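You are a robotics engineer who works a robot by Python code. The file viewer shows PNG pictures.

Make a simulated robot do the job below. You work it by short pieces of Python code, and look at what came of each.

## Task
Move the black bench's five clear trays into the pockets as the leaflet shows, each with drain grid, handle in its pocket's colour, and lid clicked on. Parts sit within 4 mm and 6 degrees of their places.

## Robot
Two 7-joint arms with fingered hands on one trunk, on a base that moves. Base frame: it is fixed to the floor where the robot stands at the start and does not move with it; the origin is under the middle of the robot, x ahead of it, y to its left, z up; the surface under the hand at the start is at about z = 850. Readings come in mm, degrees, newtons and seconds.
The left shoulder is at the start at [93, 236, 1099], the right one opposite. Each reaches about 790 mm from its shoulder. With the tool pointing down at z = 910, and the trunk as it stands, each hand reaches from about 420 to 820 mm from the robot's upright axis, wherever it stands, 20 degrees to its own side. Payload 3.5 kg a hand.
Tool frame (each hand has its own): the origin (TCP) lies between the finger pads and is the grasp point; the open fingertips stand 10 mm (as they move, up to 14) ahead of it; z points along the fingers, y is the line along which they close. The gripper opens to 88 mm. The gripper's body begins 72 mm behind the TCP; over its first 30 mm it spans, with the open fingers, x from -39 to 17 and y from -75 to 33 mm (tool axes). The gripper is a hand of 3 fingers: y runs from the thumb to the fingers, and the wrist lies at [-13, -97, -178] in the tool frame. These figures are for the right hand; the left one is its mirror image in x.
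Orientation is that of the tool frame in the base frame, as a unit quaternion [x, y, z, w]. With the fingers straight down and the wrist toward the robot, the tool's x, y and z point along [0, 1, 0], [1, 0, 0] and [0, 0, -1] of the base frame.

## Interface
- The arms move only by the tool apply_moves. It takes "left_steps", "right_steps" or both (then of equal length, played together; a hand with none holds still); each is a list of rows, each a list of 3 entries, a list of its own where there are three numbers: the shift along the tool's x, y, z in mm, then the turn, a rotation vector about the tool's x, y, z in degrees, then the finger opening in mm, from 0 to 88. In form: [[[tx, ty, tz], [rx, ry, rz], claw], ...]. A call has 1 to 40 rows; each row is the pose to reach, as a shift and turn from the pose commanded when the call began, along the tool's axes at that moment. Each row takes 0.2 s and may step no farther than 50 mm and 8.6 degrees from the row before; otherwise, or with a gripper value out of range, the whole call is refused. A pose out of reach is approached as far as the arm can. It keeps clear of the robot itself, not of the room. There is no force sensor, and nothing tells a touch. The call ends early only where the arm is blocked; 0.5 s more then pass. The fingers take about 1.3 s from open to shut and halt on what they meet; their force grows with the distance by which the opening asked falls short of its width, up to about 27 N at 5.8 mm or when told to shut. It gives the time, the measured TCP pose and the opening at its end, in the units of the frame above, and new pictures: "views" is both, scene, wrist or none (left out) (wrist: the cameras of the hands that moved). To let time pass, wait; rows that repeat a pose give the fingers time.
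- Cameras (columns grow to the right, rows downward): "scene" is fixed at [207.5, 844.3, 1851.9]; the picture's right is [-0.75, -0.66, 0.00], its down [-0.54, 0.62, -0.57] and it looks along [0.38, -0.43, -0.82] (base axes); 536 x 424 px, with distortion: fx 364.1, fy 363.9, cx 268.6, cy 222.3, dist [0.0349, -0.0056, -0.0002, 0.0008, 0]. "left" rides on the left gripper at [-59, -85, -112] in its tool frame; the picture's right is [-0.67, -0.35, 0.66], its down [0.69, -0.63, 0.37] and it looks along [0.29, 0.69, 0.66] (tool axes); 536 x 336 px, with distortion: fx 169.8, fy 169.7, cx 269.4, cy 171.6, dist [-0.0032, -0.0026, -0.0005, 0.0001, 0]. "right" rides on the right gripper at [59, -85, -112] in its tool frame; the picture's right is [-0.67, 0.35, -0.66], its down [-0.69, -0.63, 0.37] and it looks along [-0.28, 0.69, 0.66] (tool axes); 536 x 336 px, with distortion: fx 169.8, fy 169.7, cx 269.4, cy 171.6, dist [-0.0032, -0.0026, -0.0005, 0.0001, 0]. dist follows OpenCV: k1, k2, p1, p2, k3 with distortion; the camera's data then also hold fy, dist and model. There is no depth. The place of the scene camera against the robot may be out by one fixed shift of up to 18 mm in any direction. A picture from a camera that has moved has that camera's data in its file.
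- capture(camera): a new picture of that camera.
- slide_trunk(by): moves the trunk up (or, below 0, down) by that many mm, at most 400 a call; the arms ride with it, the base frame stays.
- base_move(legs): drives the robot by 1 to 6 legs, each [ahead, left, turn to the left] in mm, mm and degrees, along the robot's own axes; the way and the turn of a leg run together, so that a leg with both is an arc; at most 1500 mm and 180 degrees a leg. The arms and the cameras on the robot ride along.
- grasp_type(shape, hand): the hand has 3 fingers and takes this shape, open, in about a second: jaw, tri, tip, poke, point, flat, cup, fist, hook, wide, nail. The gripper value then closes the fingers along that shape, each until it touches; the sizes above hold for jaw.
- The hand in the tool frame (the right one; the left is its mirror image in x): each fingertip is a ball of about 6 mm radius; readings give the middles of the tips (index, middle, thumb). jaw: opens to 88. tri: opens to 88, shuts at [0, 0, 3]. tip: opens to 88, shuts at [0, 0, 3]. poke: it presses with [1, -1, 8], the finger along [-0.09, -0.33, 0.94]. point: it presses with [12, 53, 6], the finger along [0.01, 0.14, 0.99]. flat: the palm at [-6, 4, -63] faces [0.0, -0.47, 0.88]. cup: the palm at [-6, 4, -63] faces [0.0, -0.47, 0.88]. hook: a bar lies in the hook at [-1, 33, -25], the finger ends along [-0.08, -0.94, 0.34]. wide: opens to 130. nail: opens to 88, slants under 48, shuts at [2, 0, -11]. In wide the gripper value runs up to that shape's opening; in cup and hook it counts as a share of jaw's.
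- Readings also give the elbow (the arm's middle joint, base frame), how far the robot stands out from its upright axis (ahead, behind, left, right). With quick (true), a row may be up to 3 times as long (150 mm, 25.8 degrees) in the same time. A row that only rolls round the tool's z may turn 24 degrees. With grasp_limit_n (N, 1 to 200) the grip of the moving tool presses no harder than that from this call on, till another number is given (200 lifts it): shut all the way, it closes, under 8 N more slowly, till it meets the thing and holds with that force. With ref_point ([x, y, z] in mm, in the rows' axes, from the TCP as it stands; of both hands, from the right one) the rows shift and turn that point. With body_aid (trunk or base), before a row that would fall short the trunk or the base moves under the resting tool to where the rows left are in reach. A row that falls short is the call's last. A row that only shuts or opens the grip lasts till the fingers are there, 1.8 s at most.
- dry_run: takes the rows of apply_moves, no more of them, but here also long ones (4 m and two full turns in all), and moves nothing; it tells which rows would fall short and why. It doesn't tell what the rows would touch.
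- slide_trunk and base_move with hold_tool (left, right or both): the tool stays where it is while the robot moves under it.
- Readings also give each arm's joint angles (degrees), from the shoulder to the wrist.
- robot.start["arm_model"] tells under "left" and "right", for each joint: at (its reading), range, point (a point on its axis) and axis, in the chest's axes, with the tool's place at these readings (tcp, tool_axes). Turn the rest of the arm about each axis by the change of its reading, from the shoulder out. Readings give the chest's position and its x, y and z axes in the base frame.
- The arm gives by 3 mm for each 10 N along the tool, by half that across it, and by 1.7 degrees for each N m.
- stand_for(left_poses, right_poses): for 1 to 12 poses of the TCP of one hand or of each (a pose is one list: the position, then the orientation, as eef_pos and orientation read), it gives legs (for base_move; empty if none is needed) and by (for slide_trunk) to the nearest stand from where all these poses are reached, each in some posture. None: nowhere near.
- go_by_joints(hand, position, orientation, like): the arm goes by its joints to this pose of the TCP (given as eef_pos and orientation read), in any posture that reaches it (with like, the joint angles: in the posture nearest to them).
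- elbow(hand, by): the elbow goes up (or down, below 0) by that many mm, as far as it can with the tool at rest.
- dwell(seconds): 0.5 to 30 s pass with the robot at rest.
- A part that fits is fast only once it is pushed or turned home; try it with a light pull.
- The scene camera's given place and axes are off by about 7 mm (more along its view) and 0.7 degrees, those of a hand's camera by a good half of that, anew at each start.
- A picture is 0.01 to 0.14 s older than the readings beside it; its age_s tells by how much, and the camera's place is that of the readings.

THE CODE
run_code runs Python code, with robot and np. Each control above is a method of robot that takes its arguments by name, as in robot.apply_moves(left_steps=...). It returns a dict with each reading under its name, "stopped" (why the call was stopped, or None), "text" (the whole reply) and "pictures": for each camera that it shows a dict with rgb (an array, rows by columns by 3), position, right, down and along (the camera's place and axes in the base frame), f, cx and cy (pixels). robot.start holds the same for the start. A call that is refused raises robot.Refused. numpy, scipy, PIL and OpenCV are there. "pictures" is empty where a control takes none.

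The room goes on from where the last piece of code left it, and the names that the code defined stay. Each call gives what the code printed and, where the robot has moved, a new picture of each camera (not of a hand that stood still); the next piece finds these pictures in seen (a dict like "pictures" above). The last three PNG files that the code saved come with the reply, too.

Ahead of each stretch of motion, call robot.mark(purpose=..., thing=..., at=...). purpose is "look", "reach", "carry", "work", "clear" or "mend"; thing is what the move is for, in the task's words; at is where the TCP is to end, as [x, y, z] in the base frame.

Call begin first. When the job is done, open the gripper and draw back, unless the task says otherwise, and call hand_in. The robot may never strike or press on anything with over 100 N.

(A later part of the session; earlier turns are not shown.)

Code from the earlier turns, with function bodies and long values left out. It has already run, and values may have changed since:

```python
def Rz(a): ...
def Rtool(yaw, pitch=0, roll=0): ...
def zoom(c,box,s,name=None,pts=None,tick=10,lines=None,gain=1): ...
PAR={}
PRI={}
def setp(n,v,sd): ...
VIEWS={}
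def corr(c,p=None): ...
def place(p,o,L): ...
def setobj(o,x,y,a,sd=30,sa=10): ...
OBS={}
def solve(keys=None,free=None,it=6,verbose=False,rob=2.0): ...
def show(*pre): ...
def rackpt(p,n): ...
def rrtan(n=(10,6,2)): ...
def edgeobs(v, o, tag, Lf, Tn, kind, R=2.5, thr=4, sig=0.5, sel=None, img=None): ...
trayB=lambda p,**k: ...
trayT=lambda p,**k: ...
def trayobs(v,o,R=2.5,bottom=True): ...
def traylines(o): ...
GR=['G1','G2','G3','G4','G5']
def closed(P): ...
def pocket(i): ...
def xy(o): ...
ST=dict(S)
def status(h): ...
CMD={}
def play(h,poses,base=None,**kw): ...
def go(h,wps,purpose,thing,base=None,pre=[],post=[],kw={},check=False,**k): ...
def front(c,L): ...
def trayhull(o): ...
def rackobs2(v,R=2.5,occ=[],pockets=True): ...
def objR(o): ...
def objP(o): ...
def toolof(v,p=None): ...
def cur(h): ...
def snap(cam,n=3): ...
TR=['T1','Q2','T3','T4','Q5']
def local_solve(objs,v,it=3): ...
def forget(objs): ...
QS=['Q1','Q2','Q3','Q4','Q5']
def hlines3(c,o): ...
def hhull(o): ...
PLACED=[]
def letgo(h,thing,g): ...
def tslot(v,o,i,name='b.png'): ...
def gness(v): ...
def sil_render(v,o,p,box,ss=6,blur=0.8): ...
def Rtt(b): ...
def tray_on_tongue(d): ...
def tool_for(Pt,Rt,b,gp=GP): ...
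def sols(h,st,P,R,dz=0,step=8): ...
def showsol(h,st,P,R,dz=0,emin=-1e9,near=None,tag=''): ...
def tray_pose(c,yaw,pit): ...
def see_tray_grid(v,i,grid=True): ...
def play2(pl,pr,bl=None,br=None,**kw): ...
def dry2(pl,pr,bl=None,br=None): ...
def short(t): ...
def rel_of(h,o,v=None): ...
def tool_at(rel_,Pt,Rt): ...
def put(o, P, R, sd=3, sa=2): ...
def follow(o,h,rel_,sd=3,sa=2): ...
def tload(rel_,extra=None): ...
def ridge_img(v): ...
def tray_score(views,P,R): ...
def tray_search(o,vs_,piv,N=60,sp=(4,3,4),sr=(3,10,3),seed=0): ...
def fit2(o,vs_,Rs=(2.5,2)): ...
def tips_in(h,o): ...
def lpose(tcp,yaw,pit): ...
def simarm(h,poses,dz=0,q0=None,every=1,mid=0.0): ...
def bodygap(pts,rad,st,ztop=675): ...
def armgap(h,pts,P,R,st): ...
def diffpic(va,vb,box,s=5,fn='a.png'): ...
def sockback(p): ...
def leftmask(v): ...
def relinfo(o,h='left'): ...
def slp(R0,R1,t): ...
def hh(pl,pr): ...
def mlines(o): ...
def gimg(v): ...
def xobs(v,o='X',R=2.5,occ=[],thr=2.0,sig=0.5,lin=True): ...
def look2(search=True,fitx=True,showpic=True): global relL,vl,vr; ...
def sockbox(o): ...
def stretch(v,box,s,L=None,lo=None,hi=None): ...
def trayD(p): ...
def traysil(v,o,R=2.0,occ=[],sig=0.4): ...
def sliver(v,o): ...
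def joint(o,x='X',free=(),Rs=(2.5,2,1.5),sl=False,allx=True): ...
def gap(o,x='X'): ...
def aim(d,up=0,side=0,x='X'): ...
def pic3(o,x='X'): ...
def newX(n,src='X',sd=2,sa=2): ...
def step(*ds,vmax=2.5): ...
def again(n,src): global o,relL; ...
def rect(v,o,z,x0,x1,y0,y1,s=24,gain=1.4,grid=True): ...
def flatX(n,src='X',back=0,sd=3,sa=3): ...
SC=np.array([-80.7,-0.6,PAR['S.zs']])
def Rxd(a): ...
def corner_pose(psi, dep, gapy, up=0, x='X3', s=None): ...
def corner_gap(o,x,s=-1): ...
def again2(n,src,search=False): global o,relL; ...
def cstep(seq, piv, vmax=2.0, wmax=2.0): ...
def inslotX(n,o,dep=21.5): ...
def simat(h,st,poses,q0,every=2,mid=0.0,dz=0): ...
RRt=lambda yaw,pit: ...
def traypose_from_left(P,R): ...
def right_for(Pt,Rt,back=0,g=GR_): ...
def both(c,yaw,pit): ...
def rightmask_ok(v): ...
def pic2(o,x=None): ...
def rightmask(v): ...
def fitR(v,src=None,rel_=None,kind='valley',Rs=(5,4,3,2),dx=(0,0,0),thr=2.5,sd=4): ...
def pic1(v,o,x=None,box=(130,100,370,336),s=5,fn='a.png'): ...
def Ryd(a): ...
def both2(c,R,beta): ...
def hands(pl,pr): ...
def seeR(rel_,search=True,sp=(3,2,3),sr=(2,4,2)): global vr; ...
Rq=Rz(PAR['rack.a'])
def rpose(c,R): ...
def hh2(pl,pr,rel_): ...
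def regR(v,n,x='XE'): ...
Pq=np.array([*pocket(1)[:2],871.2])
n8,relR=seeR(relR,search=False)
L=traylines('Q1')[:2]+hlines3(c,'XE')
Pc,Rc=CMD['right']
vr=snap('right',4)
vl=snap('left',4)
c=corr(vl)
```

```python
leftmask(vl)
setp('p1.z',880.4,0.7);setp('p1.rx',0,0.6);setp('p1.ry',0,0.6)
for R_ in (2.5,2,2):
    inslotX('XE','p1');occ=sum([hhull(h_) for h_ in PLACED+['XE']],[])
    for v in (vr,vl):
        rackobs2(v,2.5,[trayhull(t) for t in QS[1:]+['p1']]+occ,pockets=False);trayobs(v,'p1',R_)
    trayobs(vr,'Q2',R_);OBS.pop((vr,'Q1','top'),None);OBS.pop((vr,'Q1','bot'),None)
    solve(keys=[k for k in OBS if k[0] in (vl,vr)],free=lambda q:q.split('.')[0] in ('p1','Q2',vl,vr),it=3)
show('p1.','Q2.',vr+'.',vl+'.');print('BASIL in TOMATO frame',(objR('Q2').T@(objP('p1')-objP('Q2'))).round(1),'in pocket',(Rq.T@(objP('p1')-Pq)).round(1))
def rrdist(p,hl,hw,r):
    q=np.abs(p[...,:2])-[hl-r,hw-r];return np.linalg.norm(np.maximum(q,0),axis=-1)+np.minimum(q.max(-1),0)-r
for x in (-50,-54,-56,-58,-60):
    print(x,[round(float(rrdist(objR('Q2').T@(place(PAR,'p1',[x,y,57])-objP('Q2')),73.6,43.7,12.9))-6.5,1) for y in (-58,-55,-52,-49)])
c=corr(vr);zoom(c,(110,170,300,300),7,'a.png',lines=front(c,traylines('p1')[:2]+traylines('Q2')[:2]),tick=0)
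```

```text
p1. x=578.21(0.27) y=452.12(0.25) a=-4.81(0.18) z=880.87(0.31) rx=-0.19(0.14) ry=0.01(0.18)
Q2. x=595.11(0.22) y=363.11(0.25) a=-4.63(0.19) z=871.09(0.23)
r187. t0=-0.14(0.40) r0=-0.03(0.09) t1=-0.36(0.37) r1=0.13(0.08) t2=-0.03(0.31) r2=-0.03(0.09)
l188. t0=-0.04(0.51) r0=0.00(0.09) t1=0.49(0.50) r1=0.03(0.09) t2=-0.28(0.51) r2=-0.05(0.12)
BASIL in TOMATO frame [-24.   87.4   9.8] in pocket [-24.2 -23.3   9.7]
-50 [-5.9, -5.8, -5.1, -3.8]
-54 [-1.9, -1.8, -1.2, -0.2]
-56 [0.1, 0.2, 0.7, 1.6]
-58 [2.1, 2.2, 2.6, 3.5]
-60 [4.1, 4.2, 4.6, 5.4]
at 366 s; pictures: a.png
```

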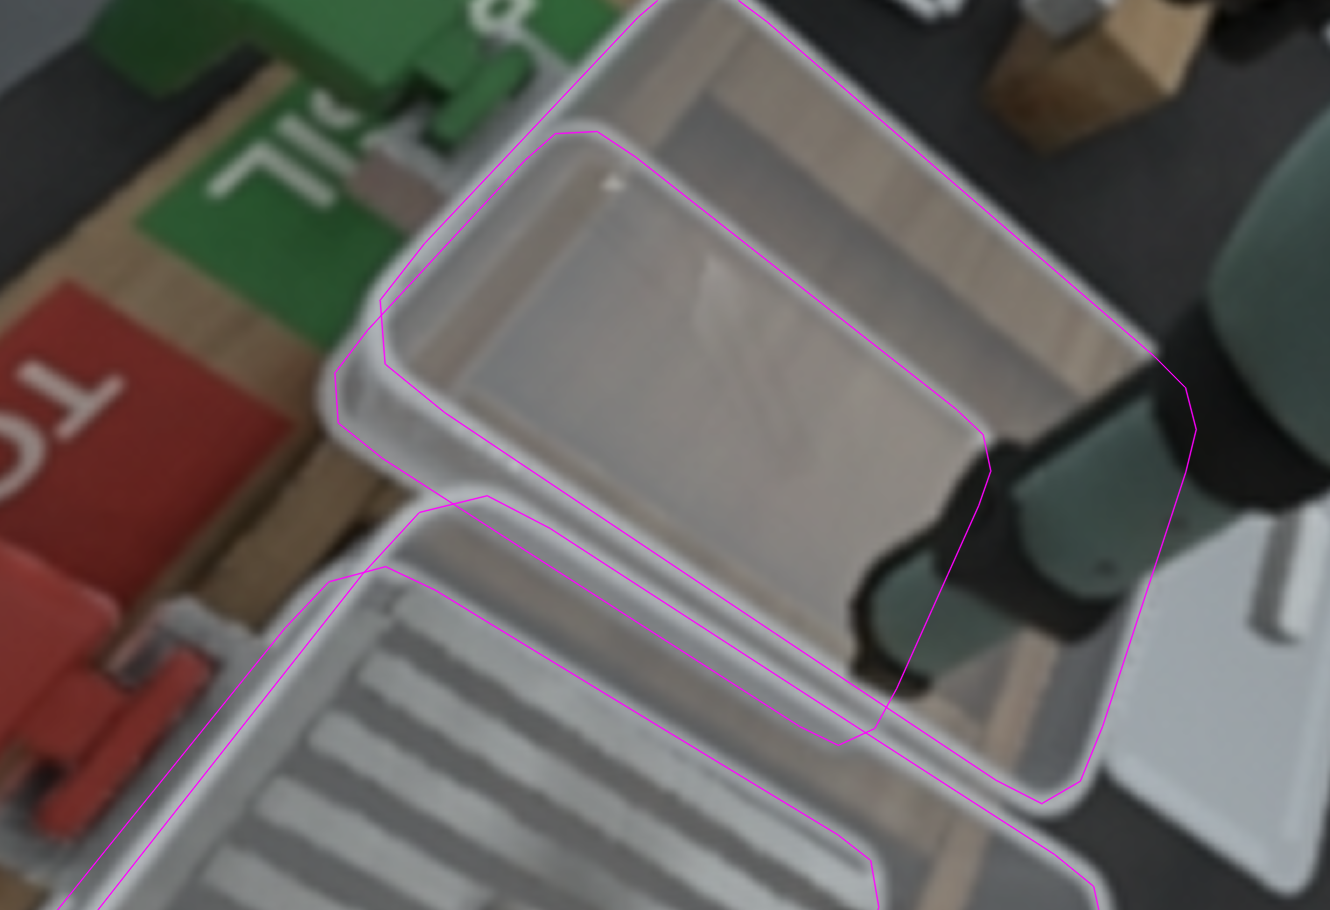

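```python
Rg=Rtool(PAR['p1.a']+90-6);Pg=place(PAR,'p1',[-52.3,0.3,58.5])
go('right',[(Pg+[0,0,32],Rg,103),(Pg,Rg,103)],'mend','BASIL tray with green handle',vmax=22,blend=0.5,check=True)
def seeT(n,src,h='right',extra=('Q2',),zs=None):
    global vr
    vr=snap(h,4);rightmask(vr) if h=='right' else leftmask(vr)
    put(n,objP(src),objR(src),3,2)
    for R_ in (3,2.5,2):
        inslotX('XE',n);occ=[trayhull(t) for t in QS[1:]]+[trayhull(n)]+hhull('XE')+sum([hhull(h_) for h_ in PLACED],[])
        rackobs2(vr,R_,occ,pockets=True);trayobs(vr,n,R_)
        for q in extra: edgeobs(vr,q,'top',trayT,rrtan(),'ridge',R_)
        solve(keys=[k for k in OBS if k[0]==vr],free=lambda q:q.split('.')[0] in (n,vr),it=4)
    show(n+'.',vr+'.');print({k[1]+k[2]:(len(OBS[k](PAR)),round(float(np.median(np.abs(OBS[k](PAR)))),2)) for k in OBS if k[0]==vr and len(k)==3});tips_in(h,n)
    c=corr(vr);L=traylines(n)[:2]+[place(PAR,'Q2',trayT(PAR))[i:i+2] for i in range(len(trayT(PAR))-1)]+[closed(place(PAR,'rack',[rackpt(PAR,f'P1{q}') for q in ('FR','BR','BL','FL')]))]
    zoom(c,(60,110,390,336),4,'a.png',lines=front(c,L),tick=0)
seeT('p2','p1');print(ST['right_elbow'])
```

```text
right pos [526.7 457.8 937.5] yaw 79.4 z-axis [ 0.006  0.003 -1.   ] gap 99.6 q [88, 17, -55, 88, 101, -83, 20] stopped None t 367.4
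p2. x=577.47(0.38) y=451.68(0.25) a=-4.77(0.20) z=881.95(0.47) rx=-0.11(0.19) ry=0.09(0.17)
r190. t0=0.07(0.33) r0=0.04(0.12) t1=0.62(0.35) r1=0.05(0.10) t2=0.87(0.37) r2=-0.05(0.07)
{'rackL1': (6, 0.06), 'rackL2': (9, 0.16), 'rackP2': (1, 0.65), 'p2top': (26, 0.14), 'p2bot': (22, 0.32), 'Q2top': (14, 0.35)}
right [[-50.2, 57.7, 58.4], [-34.9, 56.8, 59.0], [-56.1, -55.8, 59.4]]
[421.4, 97.9, 1043.5]
at 367 s; pictures: scene, right, a.png
```

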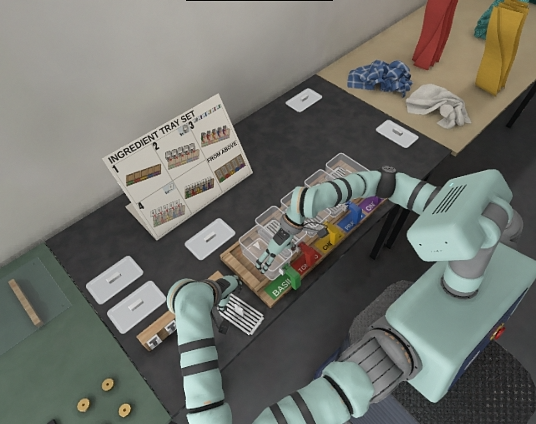

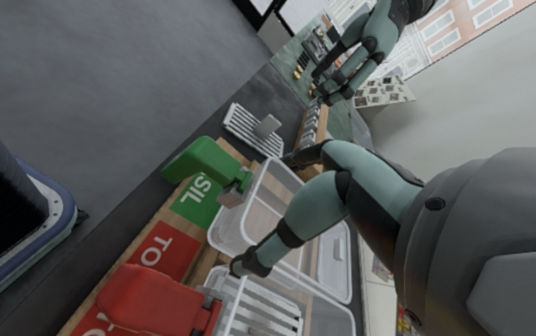

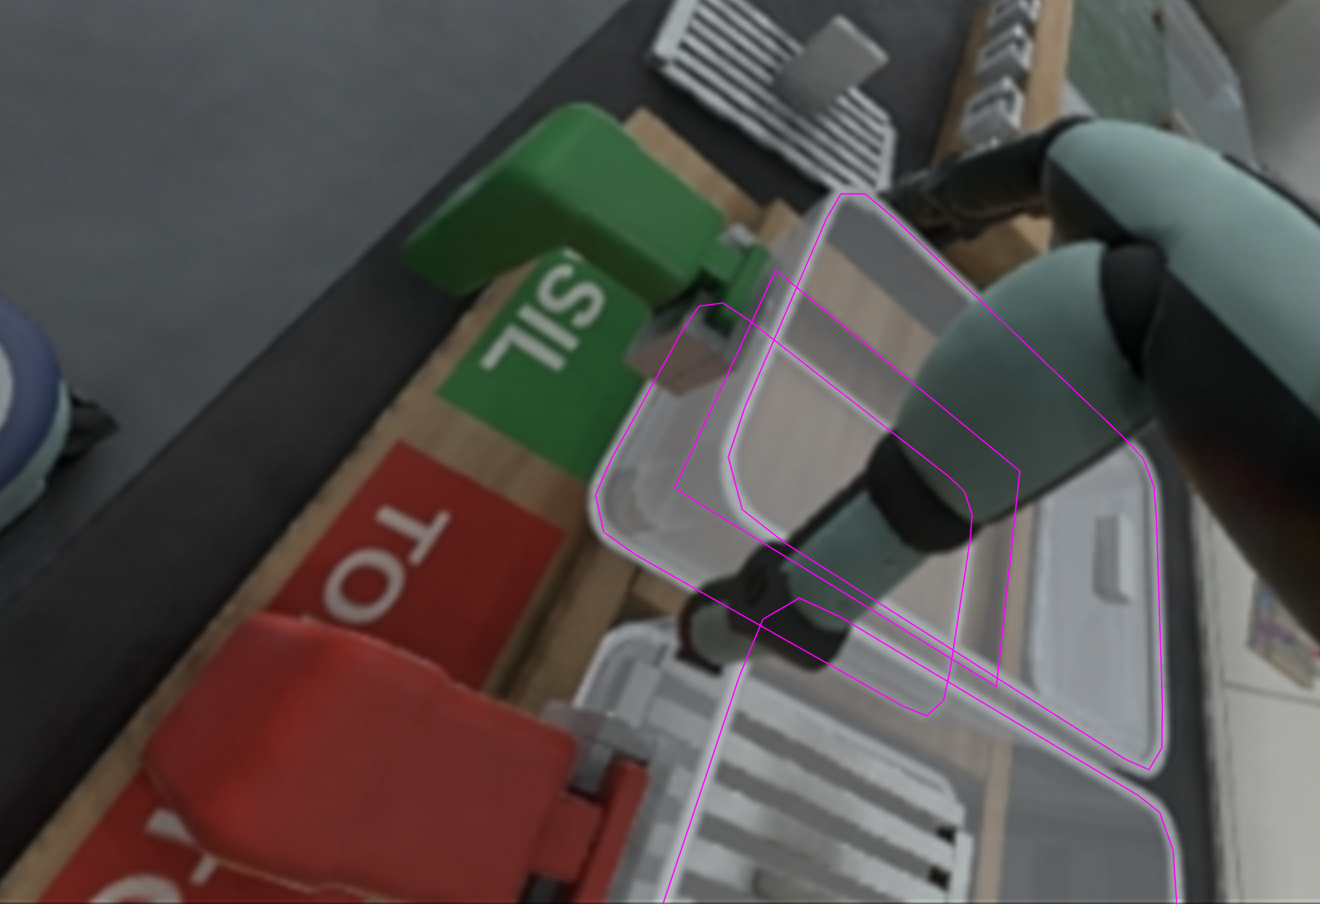

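```python
Pc,Rc=CMD['right'];robot.mark(purpose='mend',thing='BASIL tray with green handle',at=[float(x) for x in Pc.round(1)])
play('right',[(Pc,Rc,60)],CMD['right'],grasp_limit_n=24);status('right')
seeT('p3','p2');relR=rel_of('right','p3')
```

```text
right pos [526.4 457.  940.4] yaw 79.6 z-axis [ 0.007  0.007 -1.   ] gap 81.8 q [89, 17, -55, 88, 102, -83, 20] stopped None t 368.7
p3. x=576.37(0.35) y=451.89(0.24) a=-5.55(0.19) z=882.39(0.45) rx=-0.78(0.18) ry=0.45(0.17)
r191. t0=0.45(0.33) r0=0.03(0.11) t1=0.02(0.35) r1=0.03(0.10) t2=0.20(0.36) r2=0.05(0.08)
{'rackL1': (6, 0.29), 'rackL2': (9, 0.2), 'p3top': (26, 0.15), 'p3bot': (23, 0.24), 'Q2top': (14, 0.43), 'rackP2': (1, 0.5)}
right [[-51.1, 50.8, 57.5], [-36.6, 46.6, 55.8], [-54.4, -47.7, 54.7]]
at 369 s; pictures: scene, right, a.png
```

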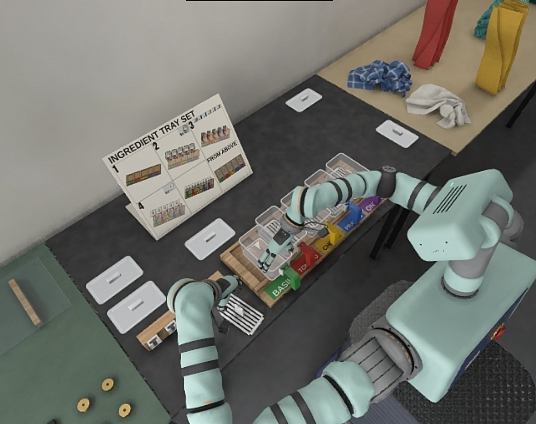

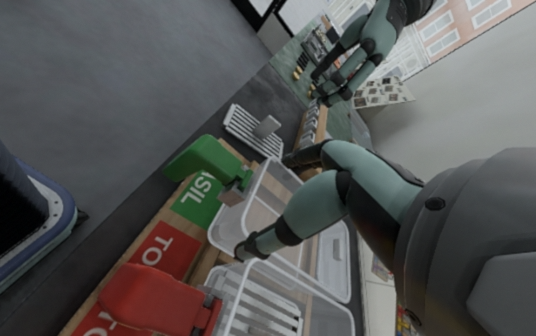

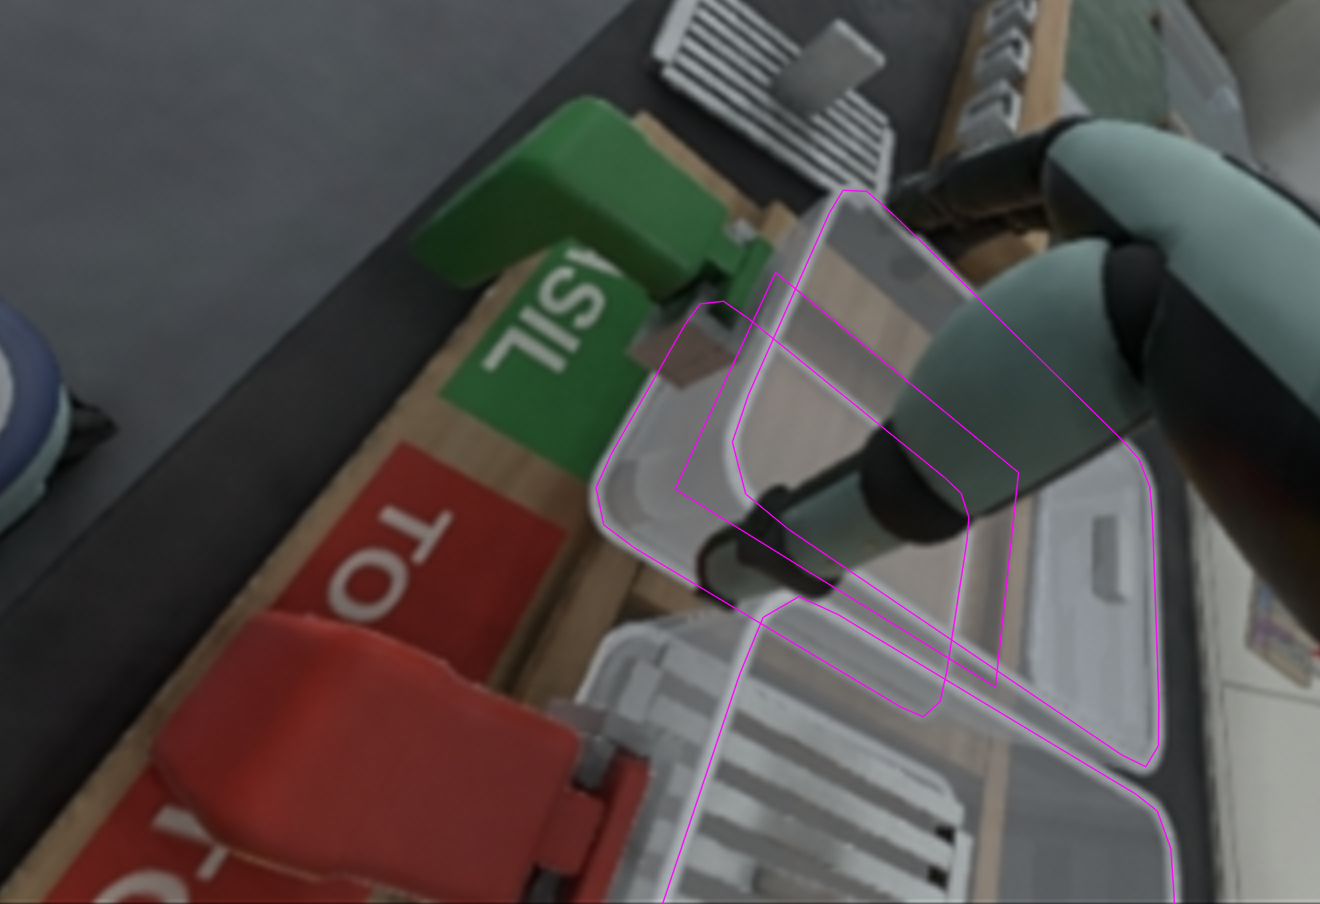

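```python
Ta=tool_at(relR,objP('p3')+Rq@[3,17,8],Rq);Tb=tool_at(relR,Pq+[0,0,19],Rq)
go('right',[(*Ta,60),(*Tb,60)],'mend','BASIL tray with green handle',vmax=9,wmax=2,blend=0.6,ease=1.5,check=True)
follow('p4','right',relR);vr=snap('right',4);rightmask(vr);tray_search('p4',[vr],np.array([-48,0,56.]),sp=(1.5,1.5,1.5),sr=(1.5,4,1.5));seeT('p5','p4');relR=rel_of('right','p5')
```

```text
right pos [554.8 476.6 945.8] yaw 80.1 z-axis [ 0.013  0.011 -1.   ] gap 82.5 q [91, 12, -53, 78, 103, -82, 13] stopped None t 370.5
[(485, [0.6, -1.6, -0.8, -1.4, -4.1, 0.2]), (485, [0.8, -0.9, -1.3, -1.3, -4.3, -0.3]), (484, [0.7, -1.1, -1.2, -1.4, -4.3, -0.3])]
p5. x=610.01(0.35) y=468.82(0.23) a=-5.02(0.20) z=890.36(0.56) rx=-1.88(0.17) ry=-4.25(0.18)
r193. t0=-1.09(0.35) r0=0.12(0.11) t1=1.40(0.38) r1=-0.22(0.10) t2=0.81(0.38) r2=0.09(0.08)
{'rackL1': (11, 0.18), 'rackP1': (2, 0.3), 'rackL2': (8, 0.32), 'rackP2': (1, 0.84), 'p5top': (27, 0.33), 'p5bot': (23, 0.17), 'Q2top': (14, 0.91)}
right [[-52.7, 50.7, 59.6], [-37.4, 47.6, 56.8], [-56.3, -48.7, 56.4]]
at 371 s; pictures: scene, right, a.png
```

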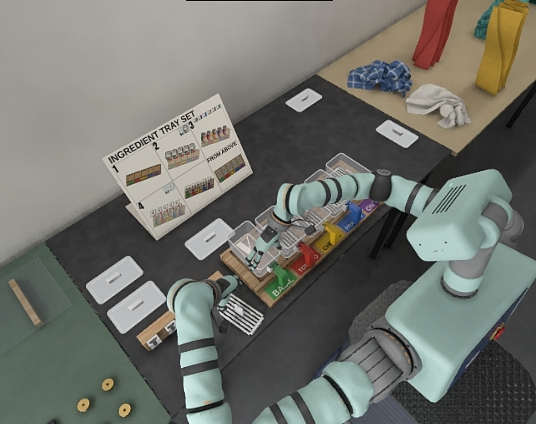

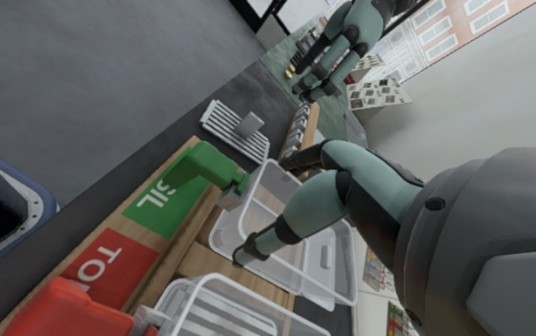

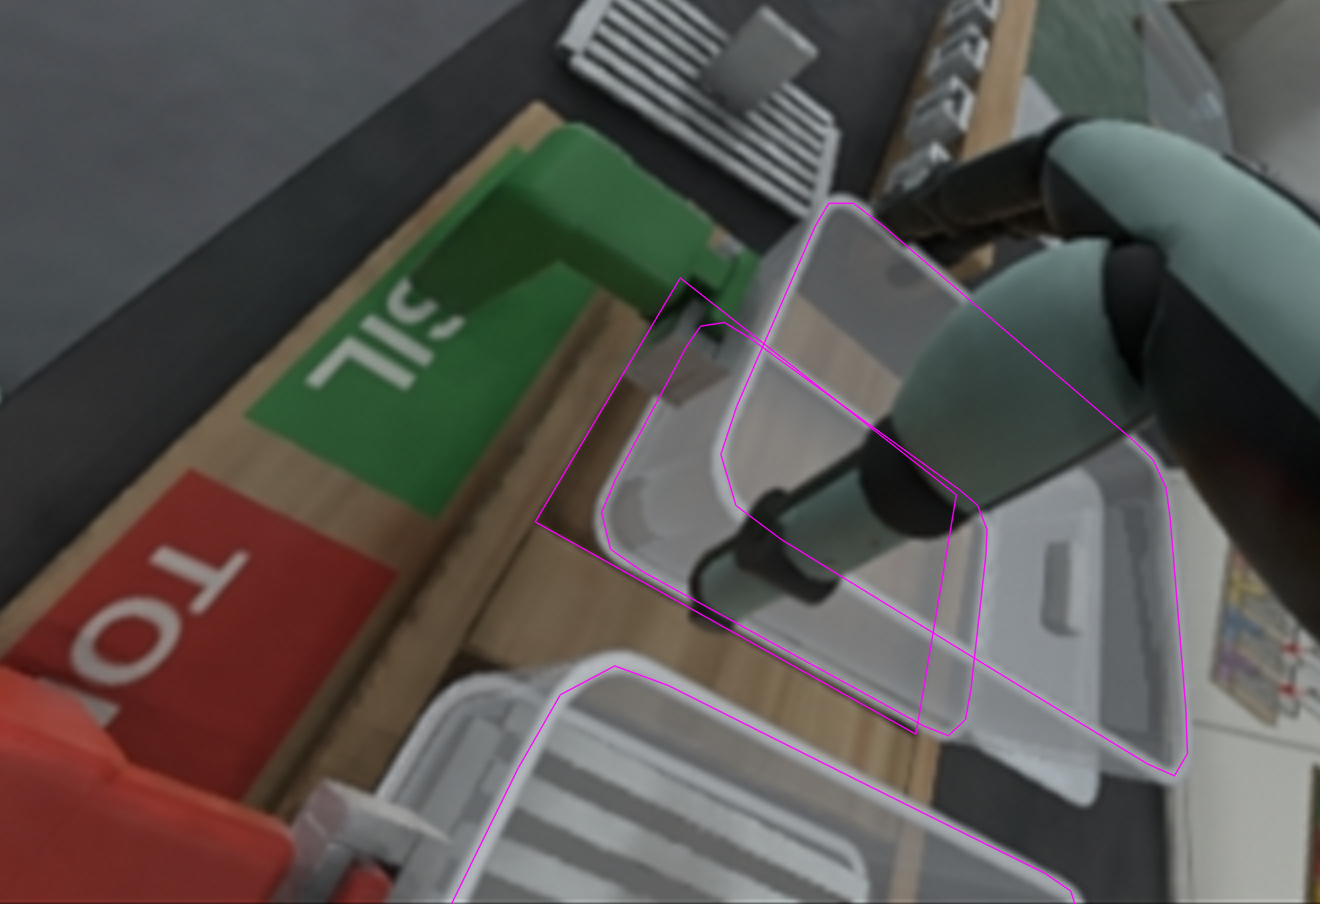

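```python
def refit(v,n,free=('Q2',),Rs=(3,2.5,2)):
    for q in free:
        forget([q]);setobj(q,*xy(q),PAR[q+'.a'],3,3);PRI[q+'.z']=(871.15,0.25)
    for R_ in Rs:
        inslotX('XE',n);occ=[trayhull(t) for t in QS[1:]]+[trayhull(n)]+hhull('XE')+sum([hhull(h_) for h_ in PLACED],[])
        rackobs2(v,R_,occ,pockets=True);trayobs(v,n,R_)
        for q in free: trayobs(v,q,R_)
        solve(keys=[k for k in OBS if k[0]==v],free=lambda q:q.split('.')[0] in (n,v)+tuple(free),it=4)
    show(n+'.',v+'.',*[q+'.' for q in free]);print({k[1]+k[2]:(len(OBS[k](PAR)),round(float(np.median(np.abs(OBS[k](PAR)))),2)) for k in OBS if k[0]==v and len(k)==3})
    c=corr(v);seg=lambda P:[P[i:i+2] for i in range(len(P)-1)]
    L=traylines(n)[:2]+sum([seg(place(PAR,q,trayT(PAR)))+seg(place(PAR,q,trayB(PAR))) for q in free],[])+[closed(place(PAR,'rack',[rackpt(PAR,f'{k}{q}') for q in ('FR','BR','BL','FL')])) for k in ('P1','L1')]
    zoom(c,(60,110,390,336),4,'a.png',lines=front(c,L),tick=0)
refit(vr,'p5');relR=rel_of('right','p5')
```

```text
p5. x=610.09(0.35) y=469.05(0.33) a=-4.92(0.22) z=890.55(0.56) rx=-1.87(0.16) ry=-4.17(0.17)
r193. t0=-0.57(0.41) r0=0.02(0.10) t1=1.59(0.33) r1=-0.14(0.10) t2=0.71(0.41) r2=0.10(0.11)
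Q2. x=595.63(0.31) y=363.35(0.27) a=-5.56(0.18) z=871.28(0.25)
{'rackL1': (11, 0.09), 'rackP1': (2, 0.14), 'rackL2': (8, 0.17), 'rackP2': (1, 0.34), 'p5top': (27, 0.33), 'p5bot': (23, 0.17), 'Q2top': (14, 0.73), 'Q2bot': (16, 0.62)}
at 371 s; pictures: a.png
```

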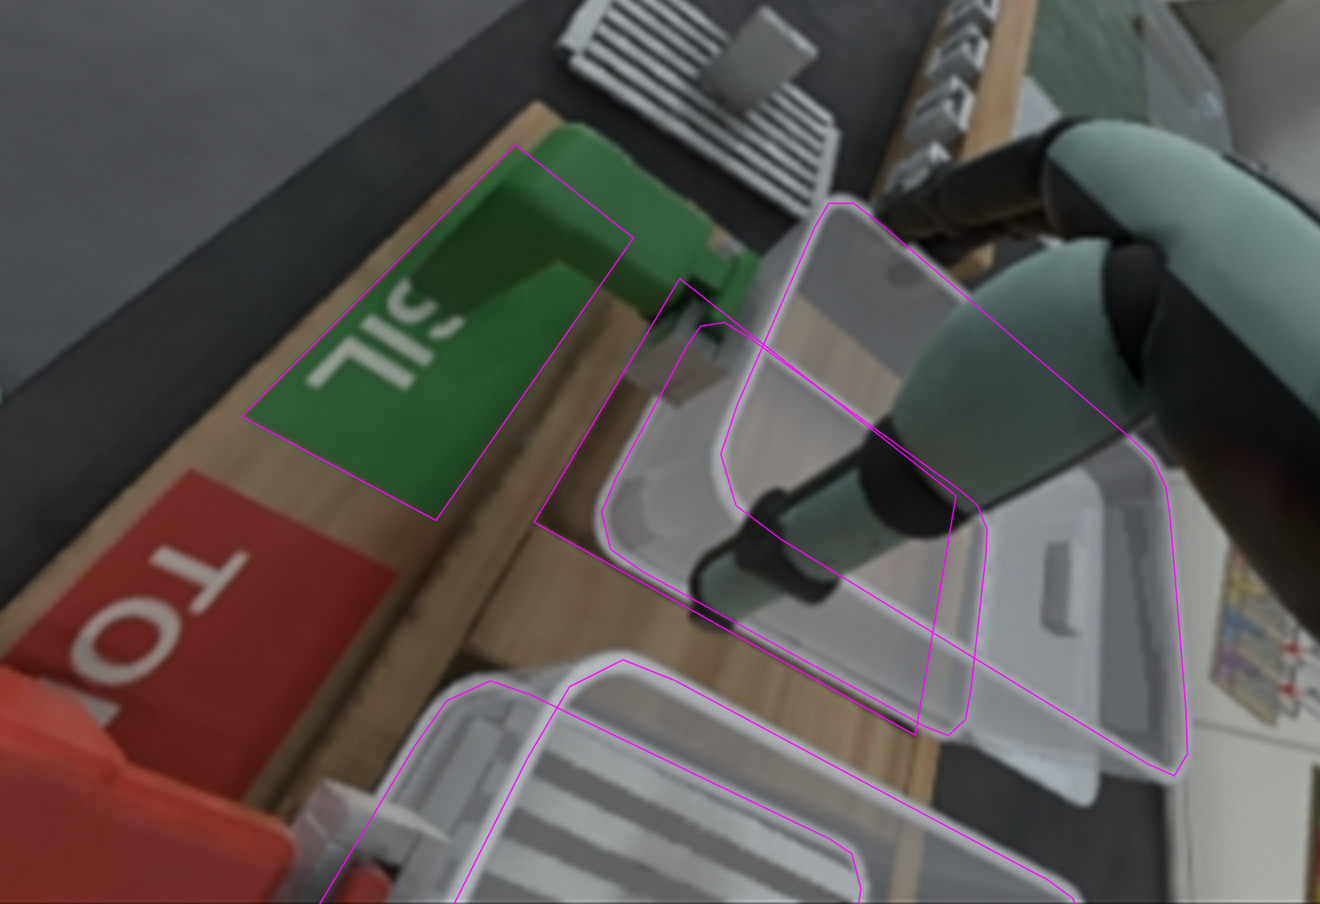

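```python
Ta=tool_at(relR,Pq+[0,0,15],Rq);Tb=tool_at(relR,Pq+[0,0,0.0],Rq)
go('right',[(*Ta,60),(*Tb,60)],'mend','BASIL tray with green handle',vmax=6,wmax=1.8,blend=0.3,ease=1.5,check=True)
follow('p6','right',relR);vr=snap('right',4);rightmask(vr);refit(vr,'p6');relR=rel_of('right','p6');tips_in('right','p6')
```

```text
right pos [551.3 478.9 932.6] yaw 81.1 z-axis [-0.052  0.052 -0.997] gap 86.0 q [89, 11, -52, 75, 105, -81, 9] stopped None t 372.2
p6. x=605.33(0.33) y=474.00(0.29) a=-4.12(0.20) z=876.95(0.58) rx=0.25(0.16) ry=-3.63(0.18)
r194. t0=-0.02(0.39) r0=-0.04(0.10) t1=0.13(0.32) r1=-0.19(0.11) t2=1.14(0.42) r2=0.12(0.10)
Q2. x=595.46(0.30) y=363.58(0.23) a=-5.54(0.18) z=871.23(0.25)
{'rackL1': (10, 0.17), 'rackP1': (3, 0.1), 'rackL2': (8, 0.18), 'rackP2': (1, 0.03), 'p6top': (26, 0.22), 'p6bot': (24, 0.19), 'Q2top': (12, 0.74), 'Q2bot': (13, 0.36)}
right [[-53.3, 51.0, 59.8], [-37.5, 47.7, 55.7], [-56.2, -49.8, 57.5]]
at 372 s; pictures: scene, right, a.png
```

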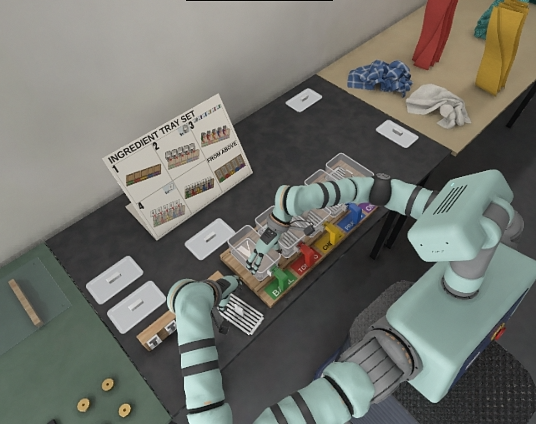

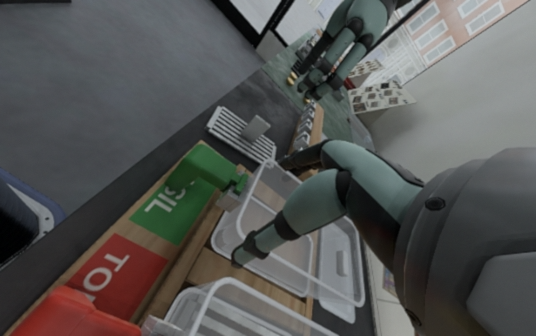

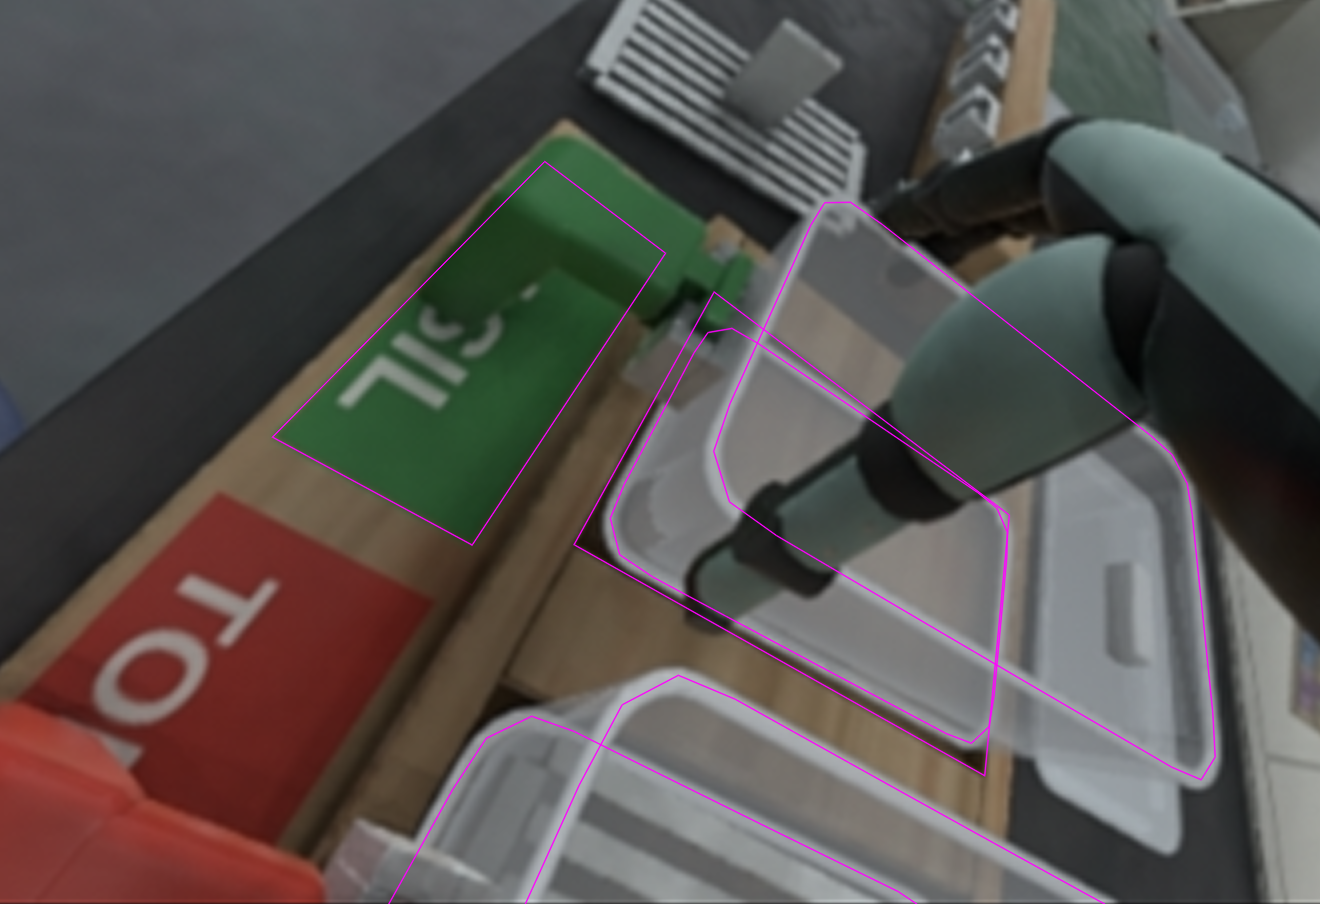

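```python
Rt=objR('p6');fe=place(PAR,'p6',[-67,0,0]);print(fe.round(1),place(PAR,'p6',[67,0,0]).round(1))
fe2=fe+Rq@[-2.5,-0.5,0.3];Ta=tool_at(relR,fe2+Rt@[67,0,0],Rt);Tb=tool_at(relR,fe2+[0,0,-0.8]+Rq@[67,0,0],Rq)
go('right',[(*Ta,60),(*Tb,60)],'mend','BASIL tray with green handle',vmax=3,wmax=1.8,blend=0.3,ease=1,check=True)
follow('p7','right',relR);vr=snap('right',4);rightmask(vr);tray_search('p7',[vr],np.array([-48,0,56.]),sp=(1.5,1.5,1.5),sr=(1.5,3,1.5));refit(vr,'p7');relR=rel_of('right','p7');tips_in('right','p7')
```

```text
[538.6 478.8 872.7] [672.  469.2 881.2]
right pos [550.6 479.6 932.6] yaw 80.4 z-axis [-0.118  0.056 -0.991] gap 87.7 q [89, 10, -52, 72, 109, -83, 9] stopped None t 373.3
[(481, [0.3, -2.8, 2.5, -0.2, -3.4, 0.8]), (473, [0.4, -2.2, 1.1, -0.2, -3.9, 0.4]), (473, [2.2, -0.8, -0.7, -0.2, -4.5, -0.1])]
p7. x=605.63(0.32) y=473.61(0.31) a=-4.48(0.21) z=877.09(0.59) rx=-0.19(0.16) ry=-3.52(0.19)
r195. t0=-0.11(0.41) r0=-0.18(0.10) t1=-0.01(0.33) r1=-0.08(0.11) t2=0.51(0.43) r2=0.01(0.11)
Q2. x=594.75(0.31) y=363.45(0.25) a=-5.52(0.19) z=871.19(0.25)
{'rackL1': (9, 0.09), 'rackP1': (2, 0.37), 'rackL2': (8, 0.16), 'rackP2': (1, 0.12), 'p7top': (24, 0.22), 'p7bot': (26, 0.19), 'Q2top': (9, 0.24), 'Q2bot': (12, 0.36)}
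right [[-54.1, 51.6, 60.0], [-38.4, 47.1, 56.3], [-57.4, -48.9, 55.7]]
at 373 s; pictures: scene, right, a.png
```

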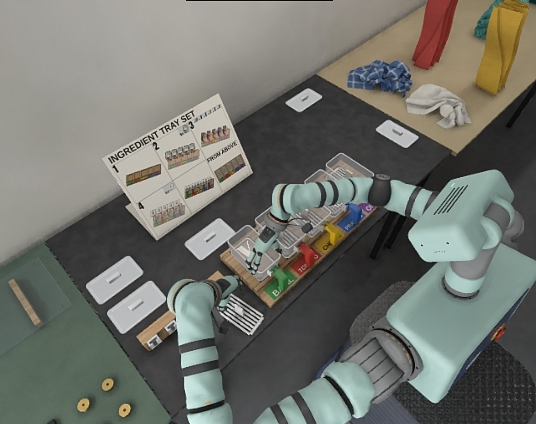

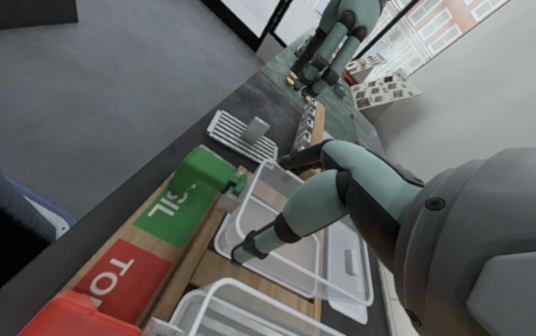

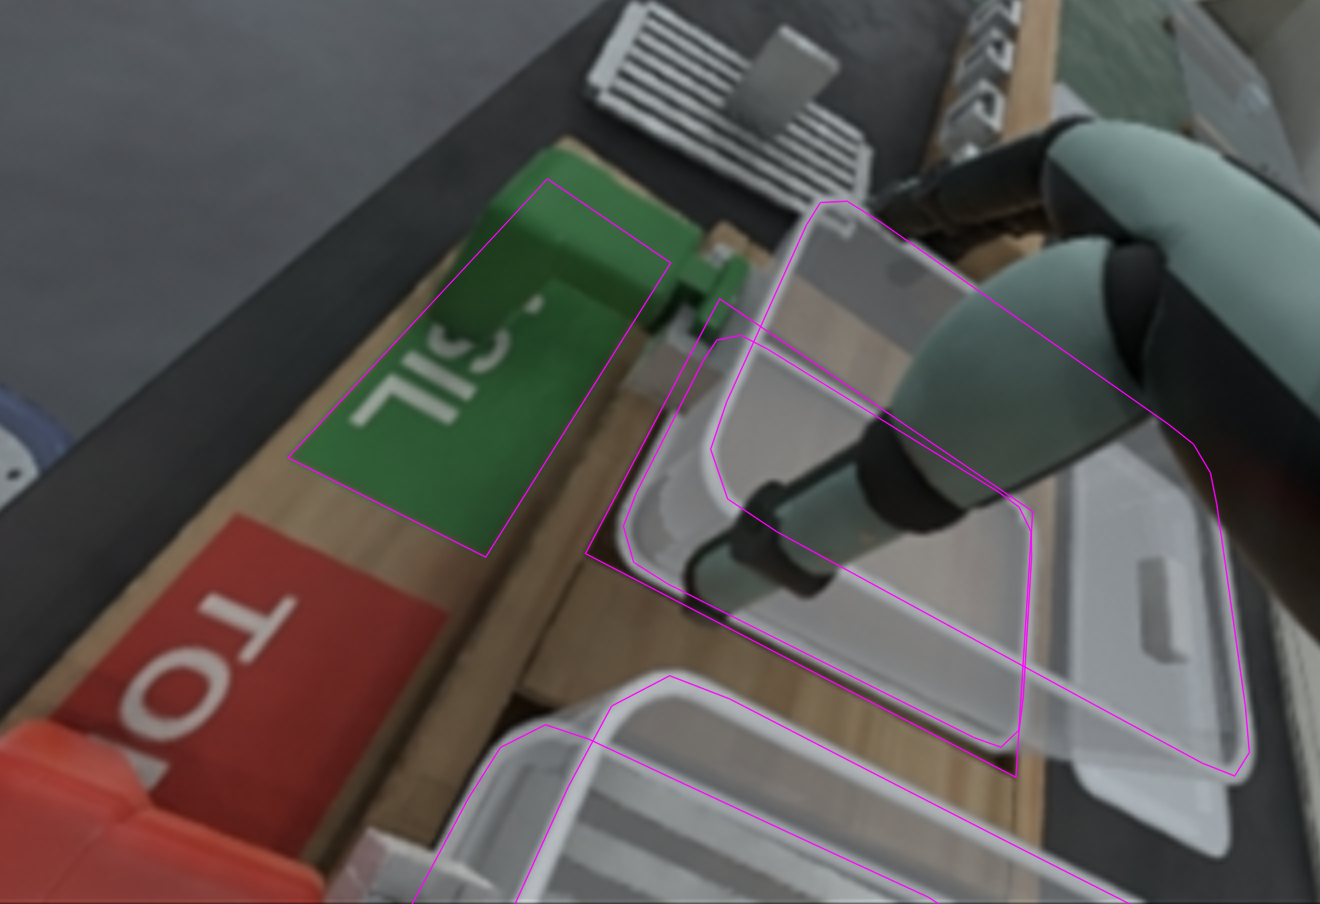

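```python
Pc,Rc=cur('right')
go('right',[(Pc+[-0.5,0,4.5],Rc,60),(Pc+Rq@[-3.5,0,5.5],Rc,60)],'mend','BASIL tray with green handle',vmax=3,wmax=1.8,blend=0.3,ease=1,check=True)
follow('p8','right',relR);vr=snap('right',4);rightmask(vr);tray_search('p8',[vr],np.array([-48,0,56.]),sp=(1.5,1.5,1.5),sr=(1.5,3,1.5));refit(vr,'p8');relR=rel_of('right','p8');tips_in('right','p8')
def edges(n): print('front/rear bottom edge in pocket',[(Rq.T@(place(PAR,n,[x,0,0])-Pq)).round(1).tolist() for x in (-68.5,68.5)])
edges('p8')
```

```text
right pos [551.1 478.  934.7] yaw 80.2 z-axis [-0.117  0.056 -0.991] gap 87.7 q [89, 11, -52, 73, 109, -83, 10] stopped None t 374.4
[(488, [0.8, -0.3, -1.3, -0.1, 0.7, 0.5]), (487, [0.8, -0.5, -1.4, 0.3, 0.7, 0.8]), (487, [-0.1, -1.0, -0.7, 0.3, 0.6, 1.0])]
p8. x=605.72(0.32) y=473.25(0.31) a=-4.32(0.20) z=877.48(0.59) rx=-0.37(0.16) ry=-2.86(0.18)
r196. t0=-0.19(0.40) r0=-0.11(0.10) t1=0.40(0.33) r1=-0.12(0.11) t2=0.43(0.43) r2=0.05(0.10)
Q2. x=594.92(0.29) y=363.51(0.25) a=-5.61(0.19) z=871.20(0.25)
{'rackL1': (10, 0.08), 'rackP1': (2, 0.18), 'rackL2': (8, 0.18), 'rackP2': (1, 0.09), 'p8top': (26, 0.19), 'p8bot': (26, 0.2), 'Q2top': (10, 0.13), 'Q2bot': (12, 0.44)}
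right [[-53.4, 51.8, 60.8], [-38.5, 47.9, 57.2], [-56.0, -49.7, 56.4]]
front/rear bottom edge in pocket [[-66.8, -0.2, 2.9], [70.0, 0.0, 9.7]]
at 374 s; pictures: scene, a.png
```

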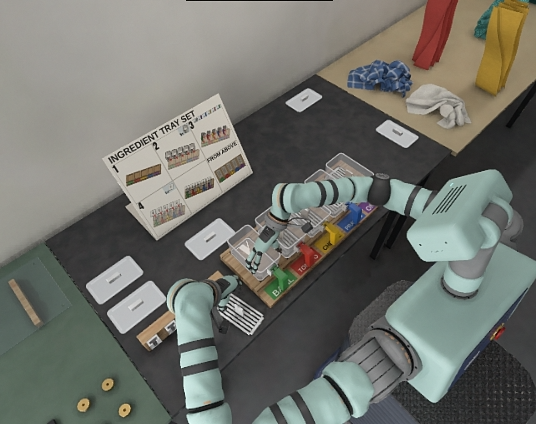

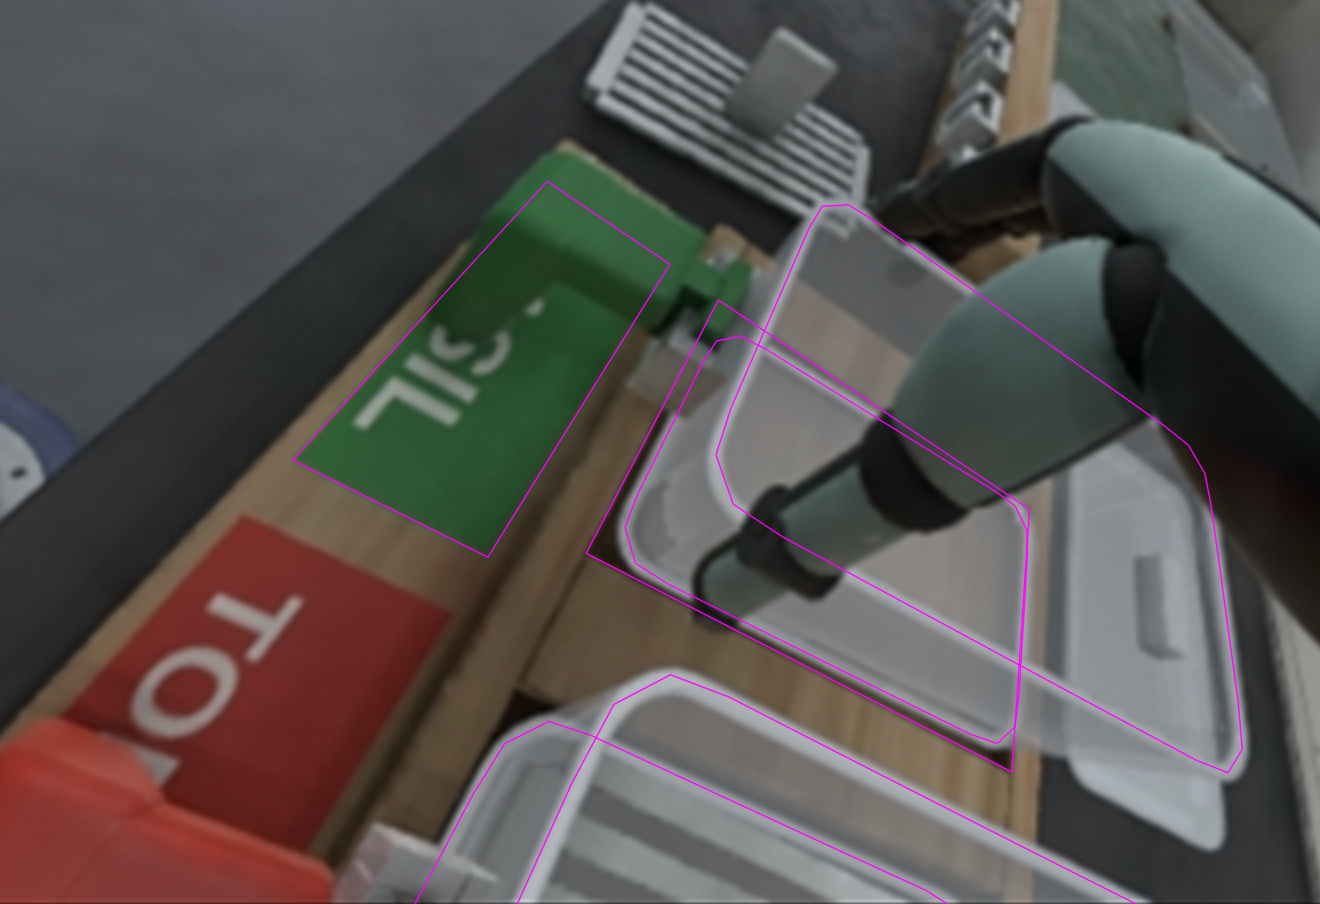

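```python
for v in ('r193','r194','r195','r196'): print(v,toolof(v)[0].round(1),VIEWS[v]['tool'][0],VIEWS[v]['tips'].tolist())
print(CMD['right'][0]); print(ST['right_elbow'])
r=robot.capture(camera='right');print(r['text'][:1500])
```

```text
r193 [554.7 476.2 946.4] [554.8 476.6 945.8] [[5.4, 49.8, 2.6], [-10.2, 48.0, 4.3], [0.1, -49.5, 1.5]]
r194 [550.6 478.2 933. ] [551.3 478.9 932.6] [[6.2, 50.1, 2.2], [-10.2, 48.0, 4.3], [0.7, -50.6, 0.1]]
r195 [551.1 478.3 932.7] [550.6 479.6 932.6] [[7.3, 50.9, 2.2], [-9.1, 47.7, 2.8], [1.4, -49.6, 1.6]]
r196 [550.6 477.8 934.7] [551.1 478.  934.7] [[5.8, 51.4, 2.1], [-9.8, 48.9, 2.9], [-1.6, -49.9, 1.5]]
[547.5985981  478.55672805 938.21495012]
[422.4, 129.4, 1040.2]
taken
at 374 s; pictures: none, as the robot has not moved
```

```python
Pc,Rc=cur('right')
go('right',[(Pc+Rq@[-4.0,0,1.5],Rc,60)],'mend','BASIL tray with green handle',vmax=2.5,wmax=1.8,blend=0.3,ease=1,check=True)
follow('p9','right',relR);vr=snap('right',4);rightmask(vr);tray_search('p9',[vr],np.array([-48,0,56.]),sp=(1.5,1.5,1.5),sr=(1.5,3,1.5));refit(vr,'p9');relR=rel_of('right','p9');tips_in('right','p9');edges('p9');print(cur('right')[0].round(1))
```

```text
right pos [546.  477.3 937.1] yaw 80.1 z-axis [-0.116  0.054 -0.992] gap 87.7 q [89, 11, -52, 74, 109, -83, 11] stopped None t 375.4
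[(491, [0.6, 0.9, -1.1, 0.4, 0.7, 0.3]), (491, [0.3, 0.8, -0.7, 0.4, 0.7, 0.3]), (491, [1.0, 1.2, -1.6, 0.5, 0.6, 0.2])]
p9. x=601.56(0.33) y=474.23(0.29) a=-4.05(0.20) z=878.93(0.60) rx=-0.01(0.16) ry=-2.50(0.18)
r197. t0=-0.13(0.41) r0=-0.08(0.10) t1=0.39(0.33) r1=-0.15(0.11) t2=0.19(0.44) r2=0.10(0.10)
Q2. x=595.15(0.31) y=363.43(0.23) a=-5.48(0.19) z=871.21(0.25)
{'rackL1': (9, 0.04), 'rackP1': (3, 0.42), 'rackL2': (8, 0.19), 'rackP2': (1, 0.15), 'p9top': (26, 0.15), 'p9bot': (26, 0.15), 'Q2top': (11, 0.25), 'Q2bot': (13, 0.55)}
right [[-53.6, 51.7, 60.8], [-38.6, 47.8, 57.3], [-56.7, -49.7, 56.7]]
front/rear bottom edge in pocket [[-71.1, 0.1, 4.7], [65.8, 1.0, 10.7]]
[546.3 478.1 936.7]
at 375 s; pictures: scene, right, a.png
```

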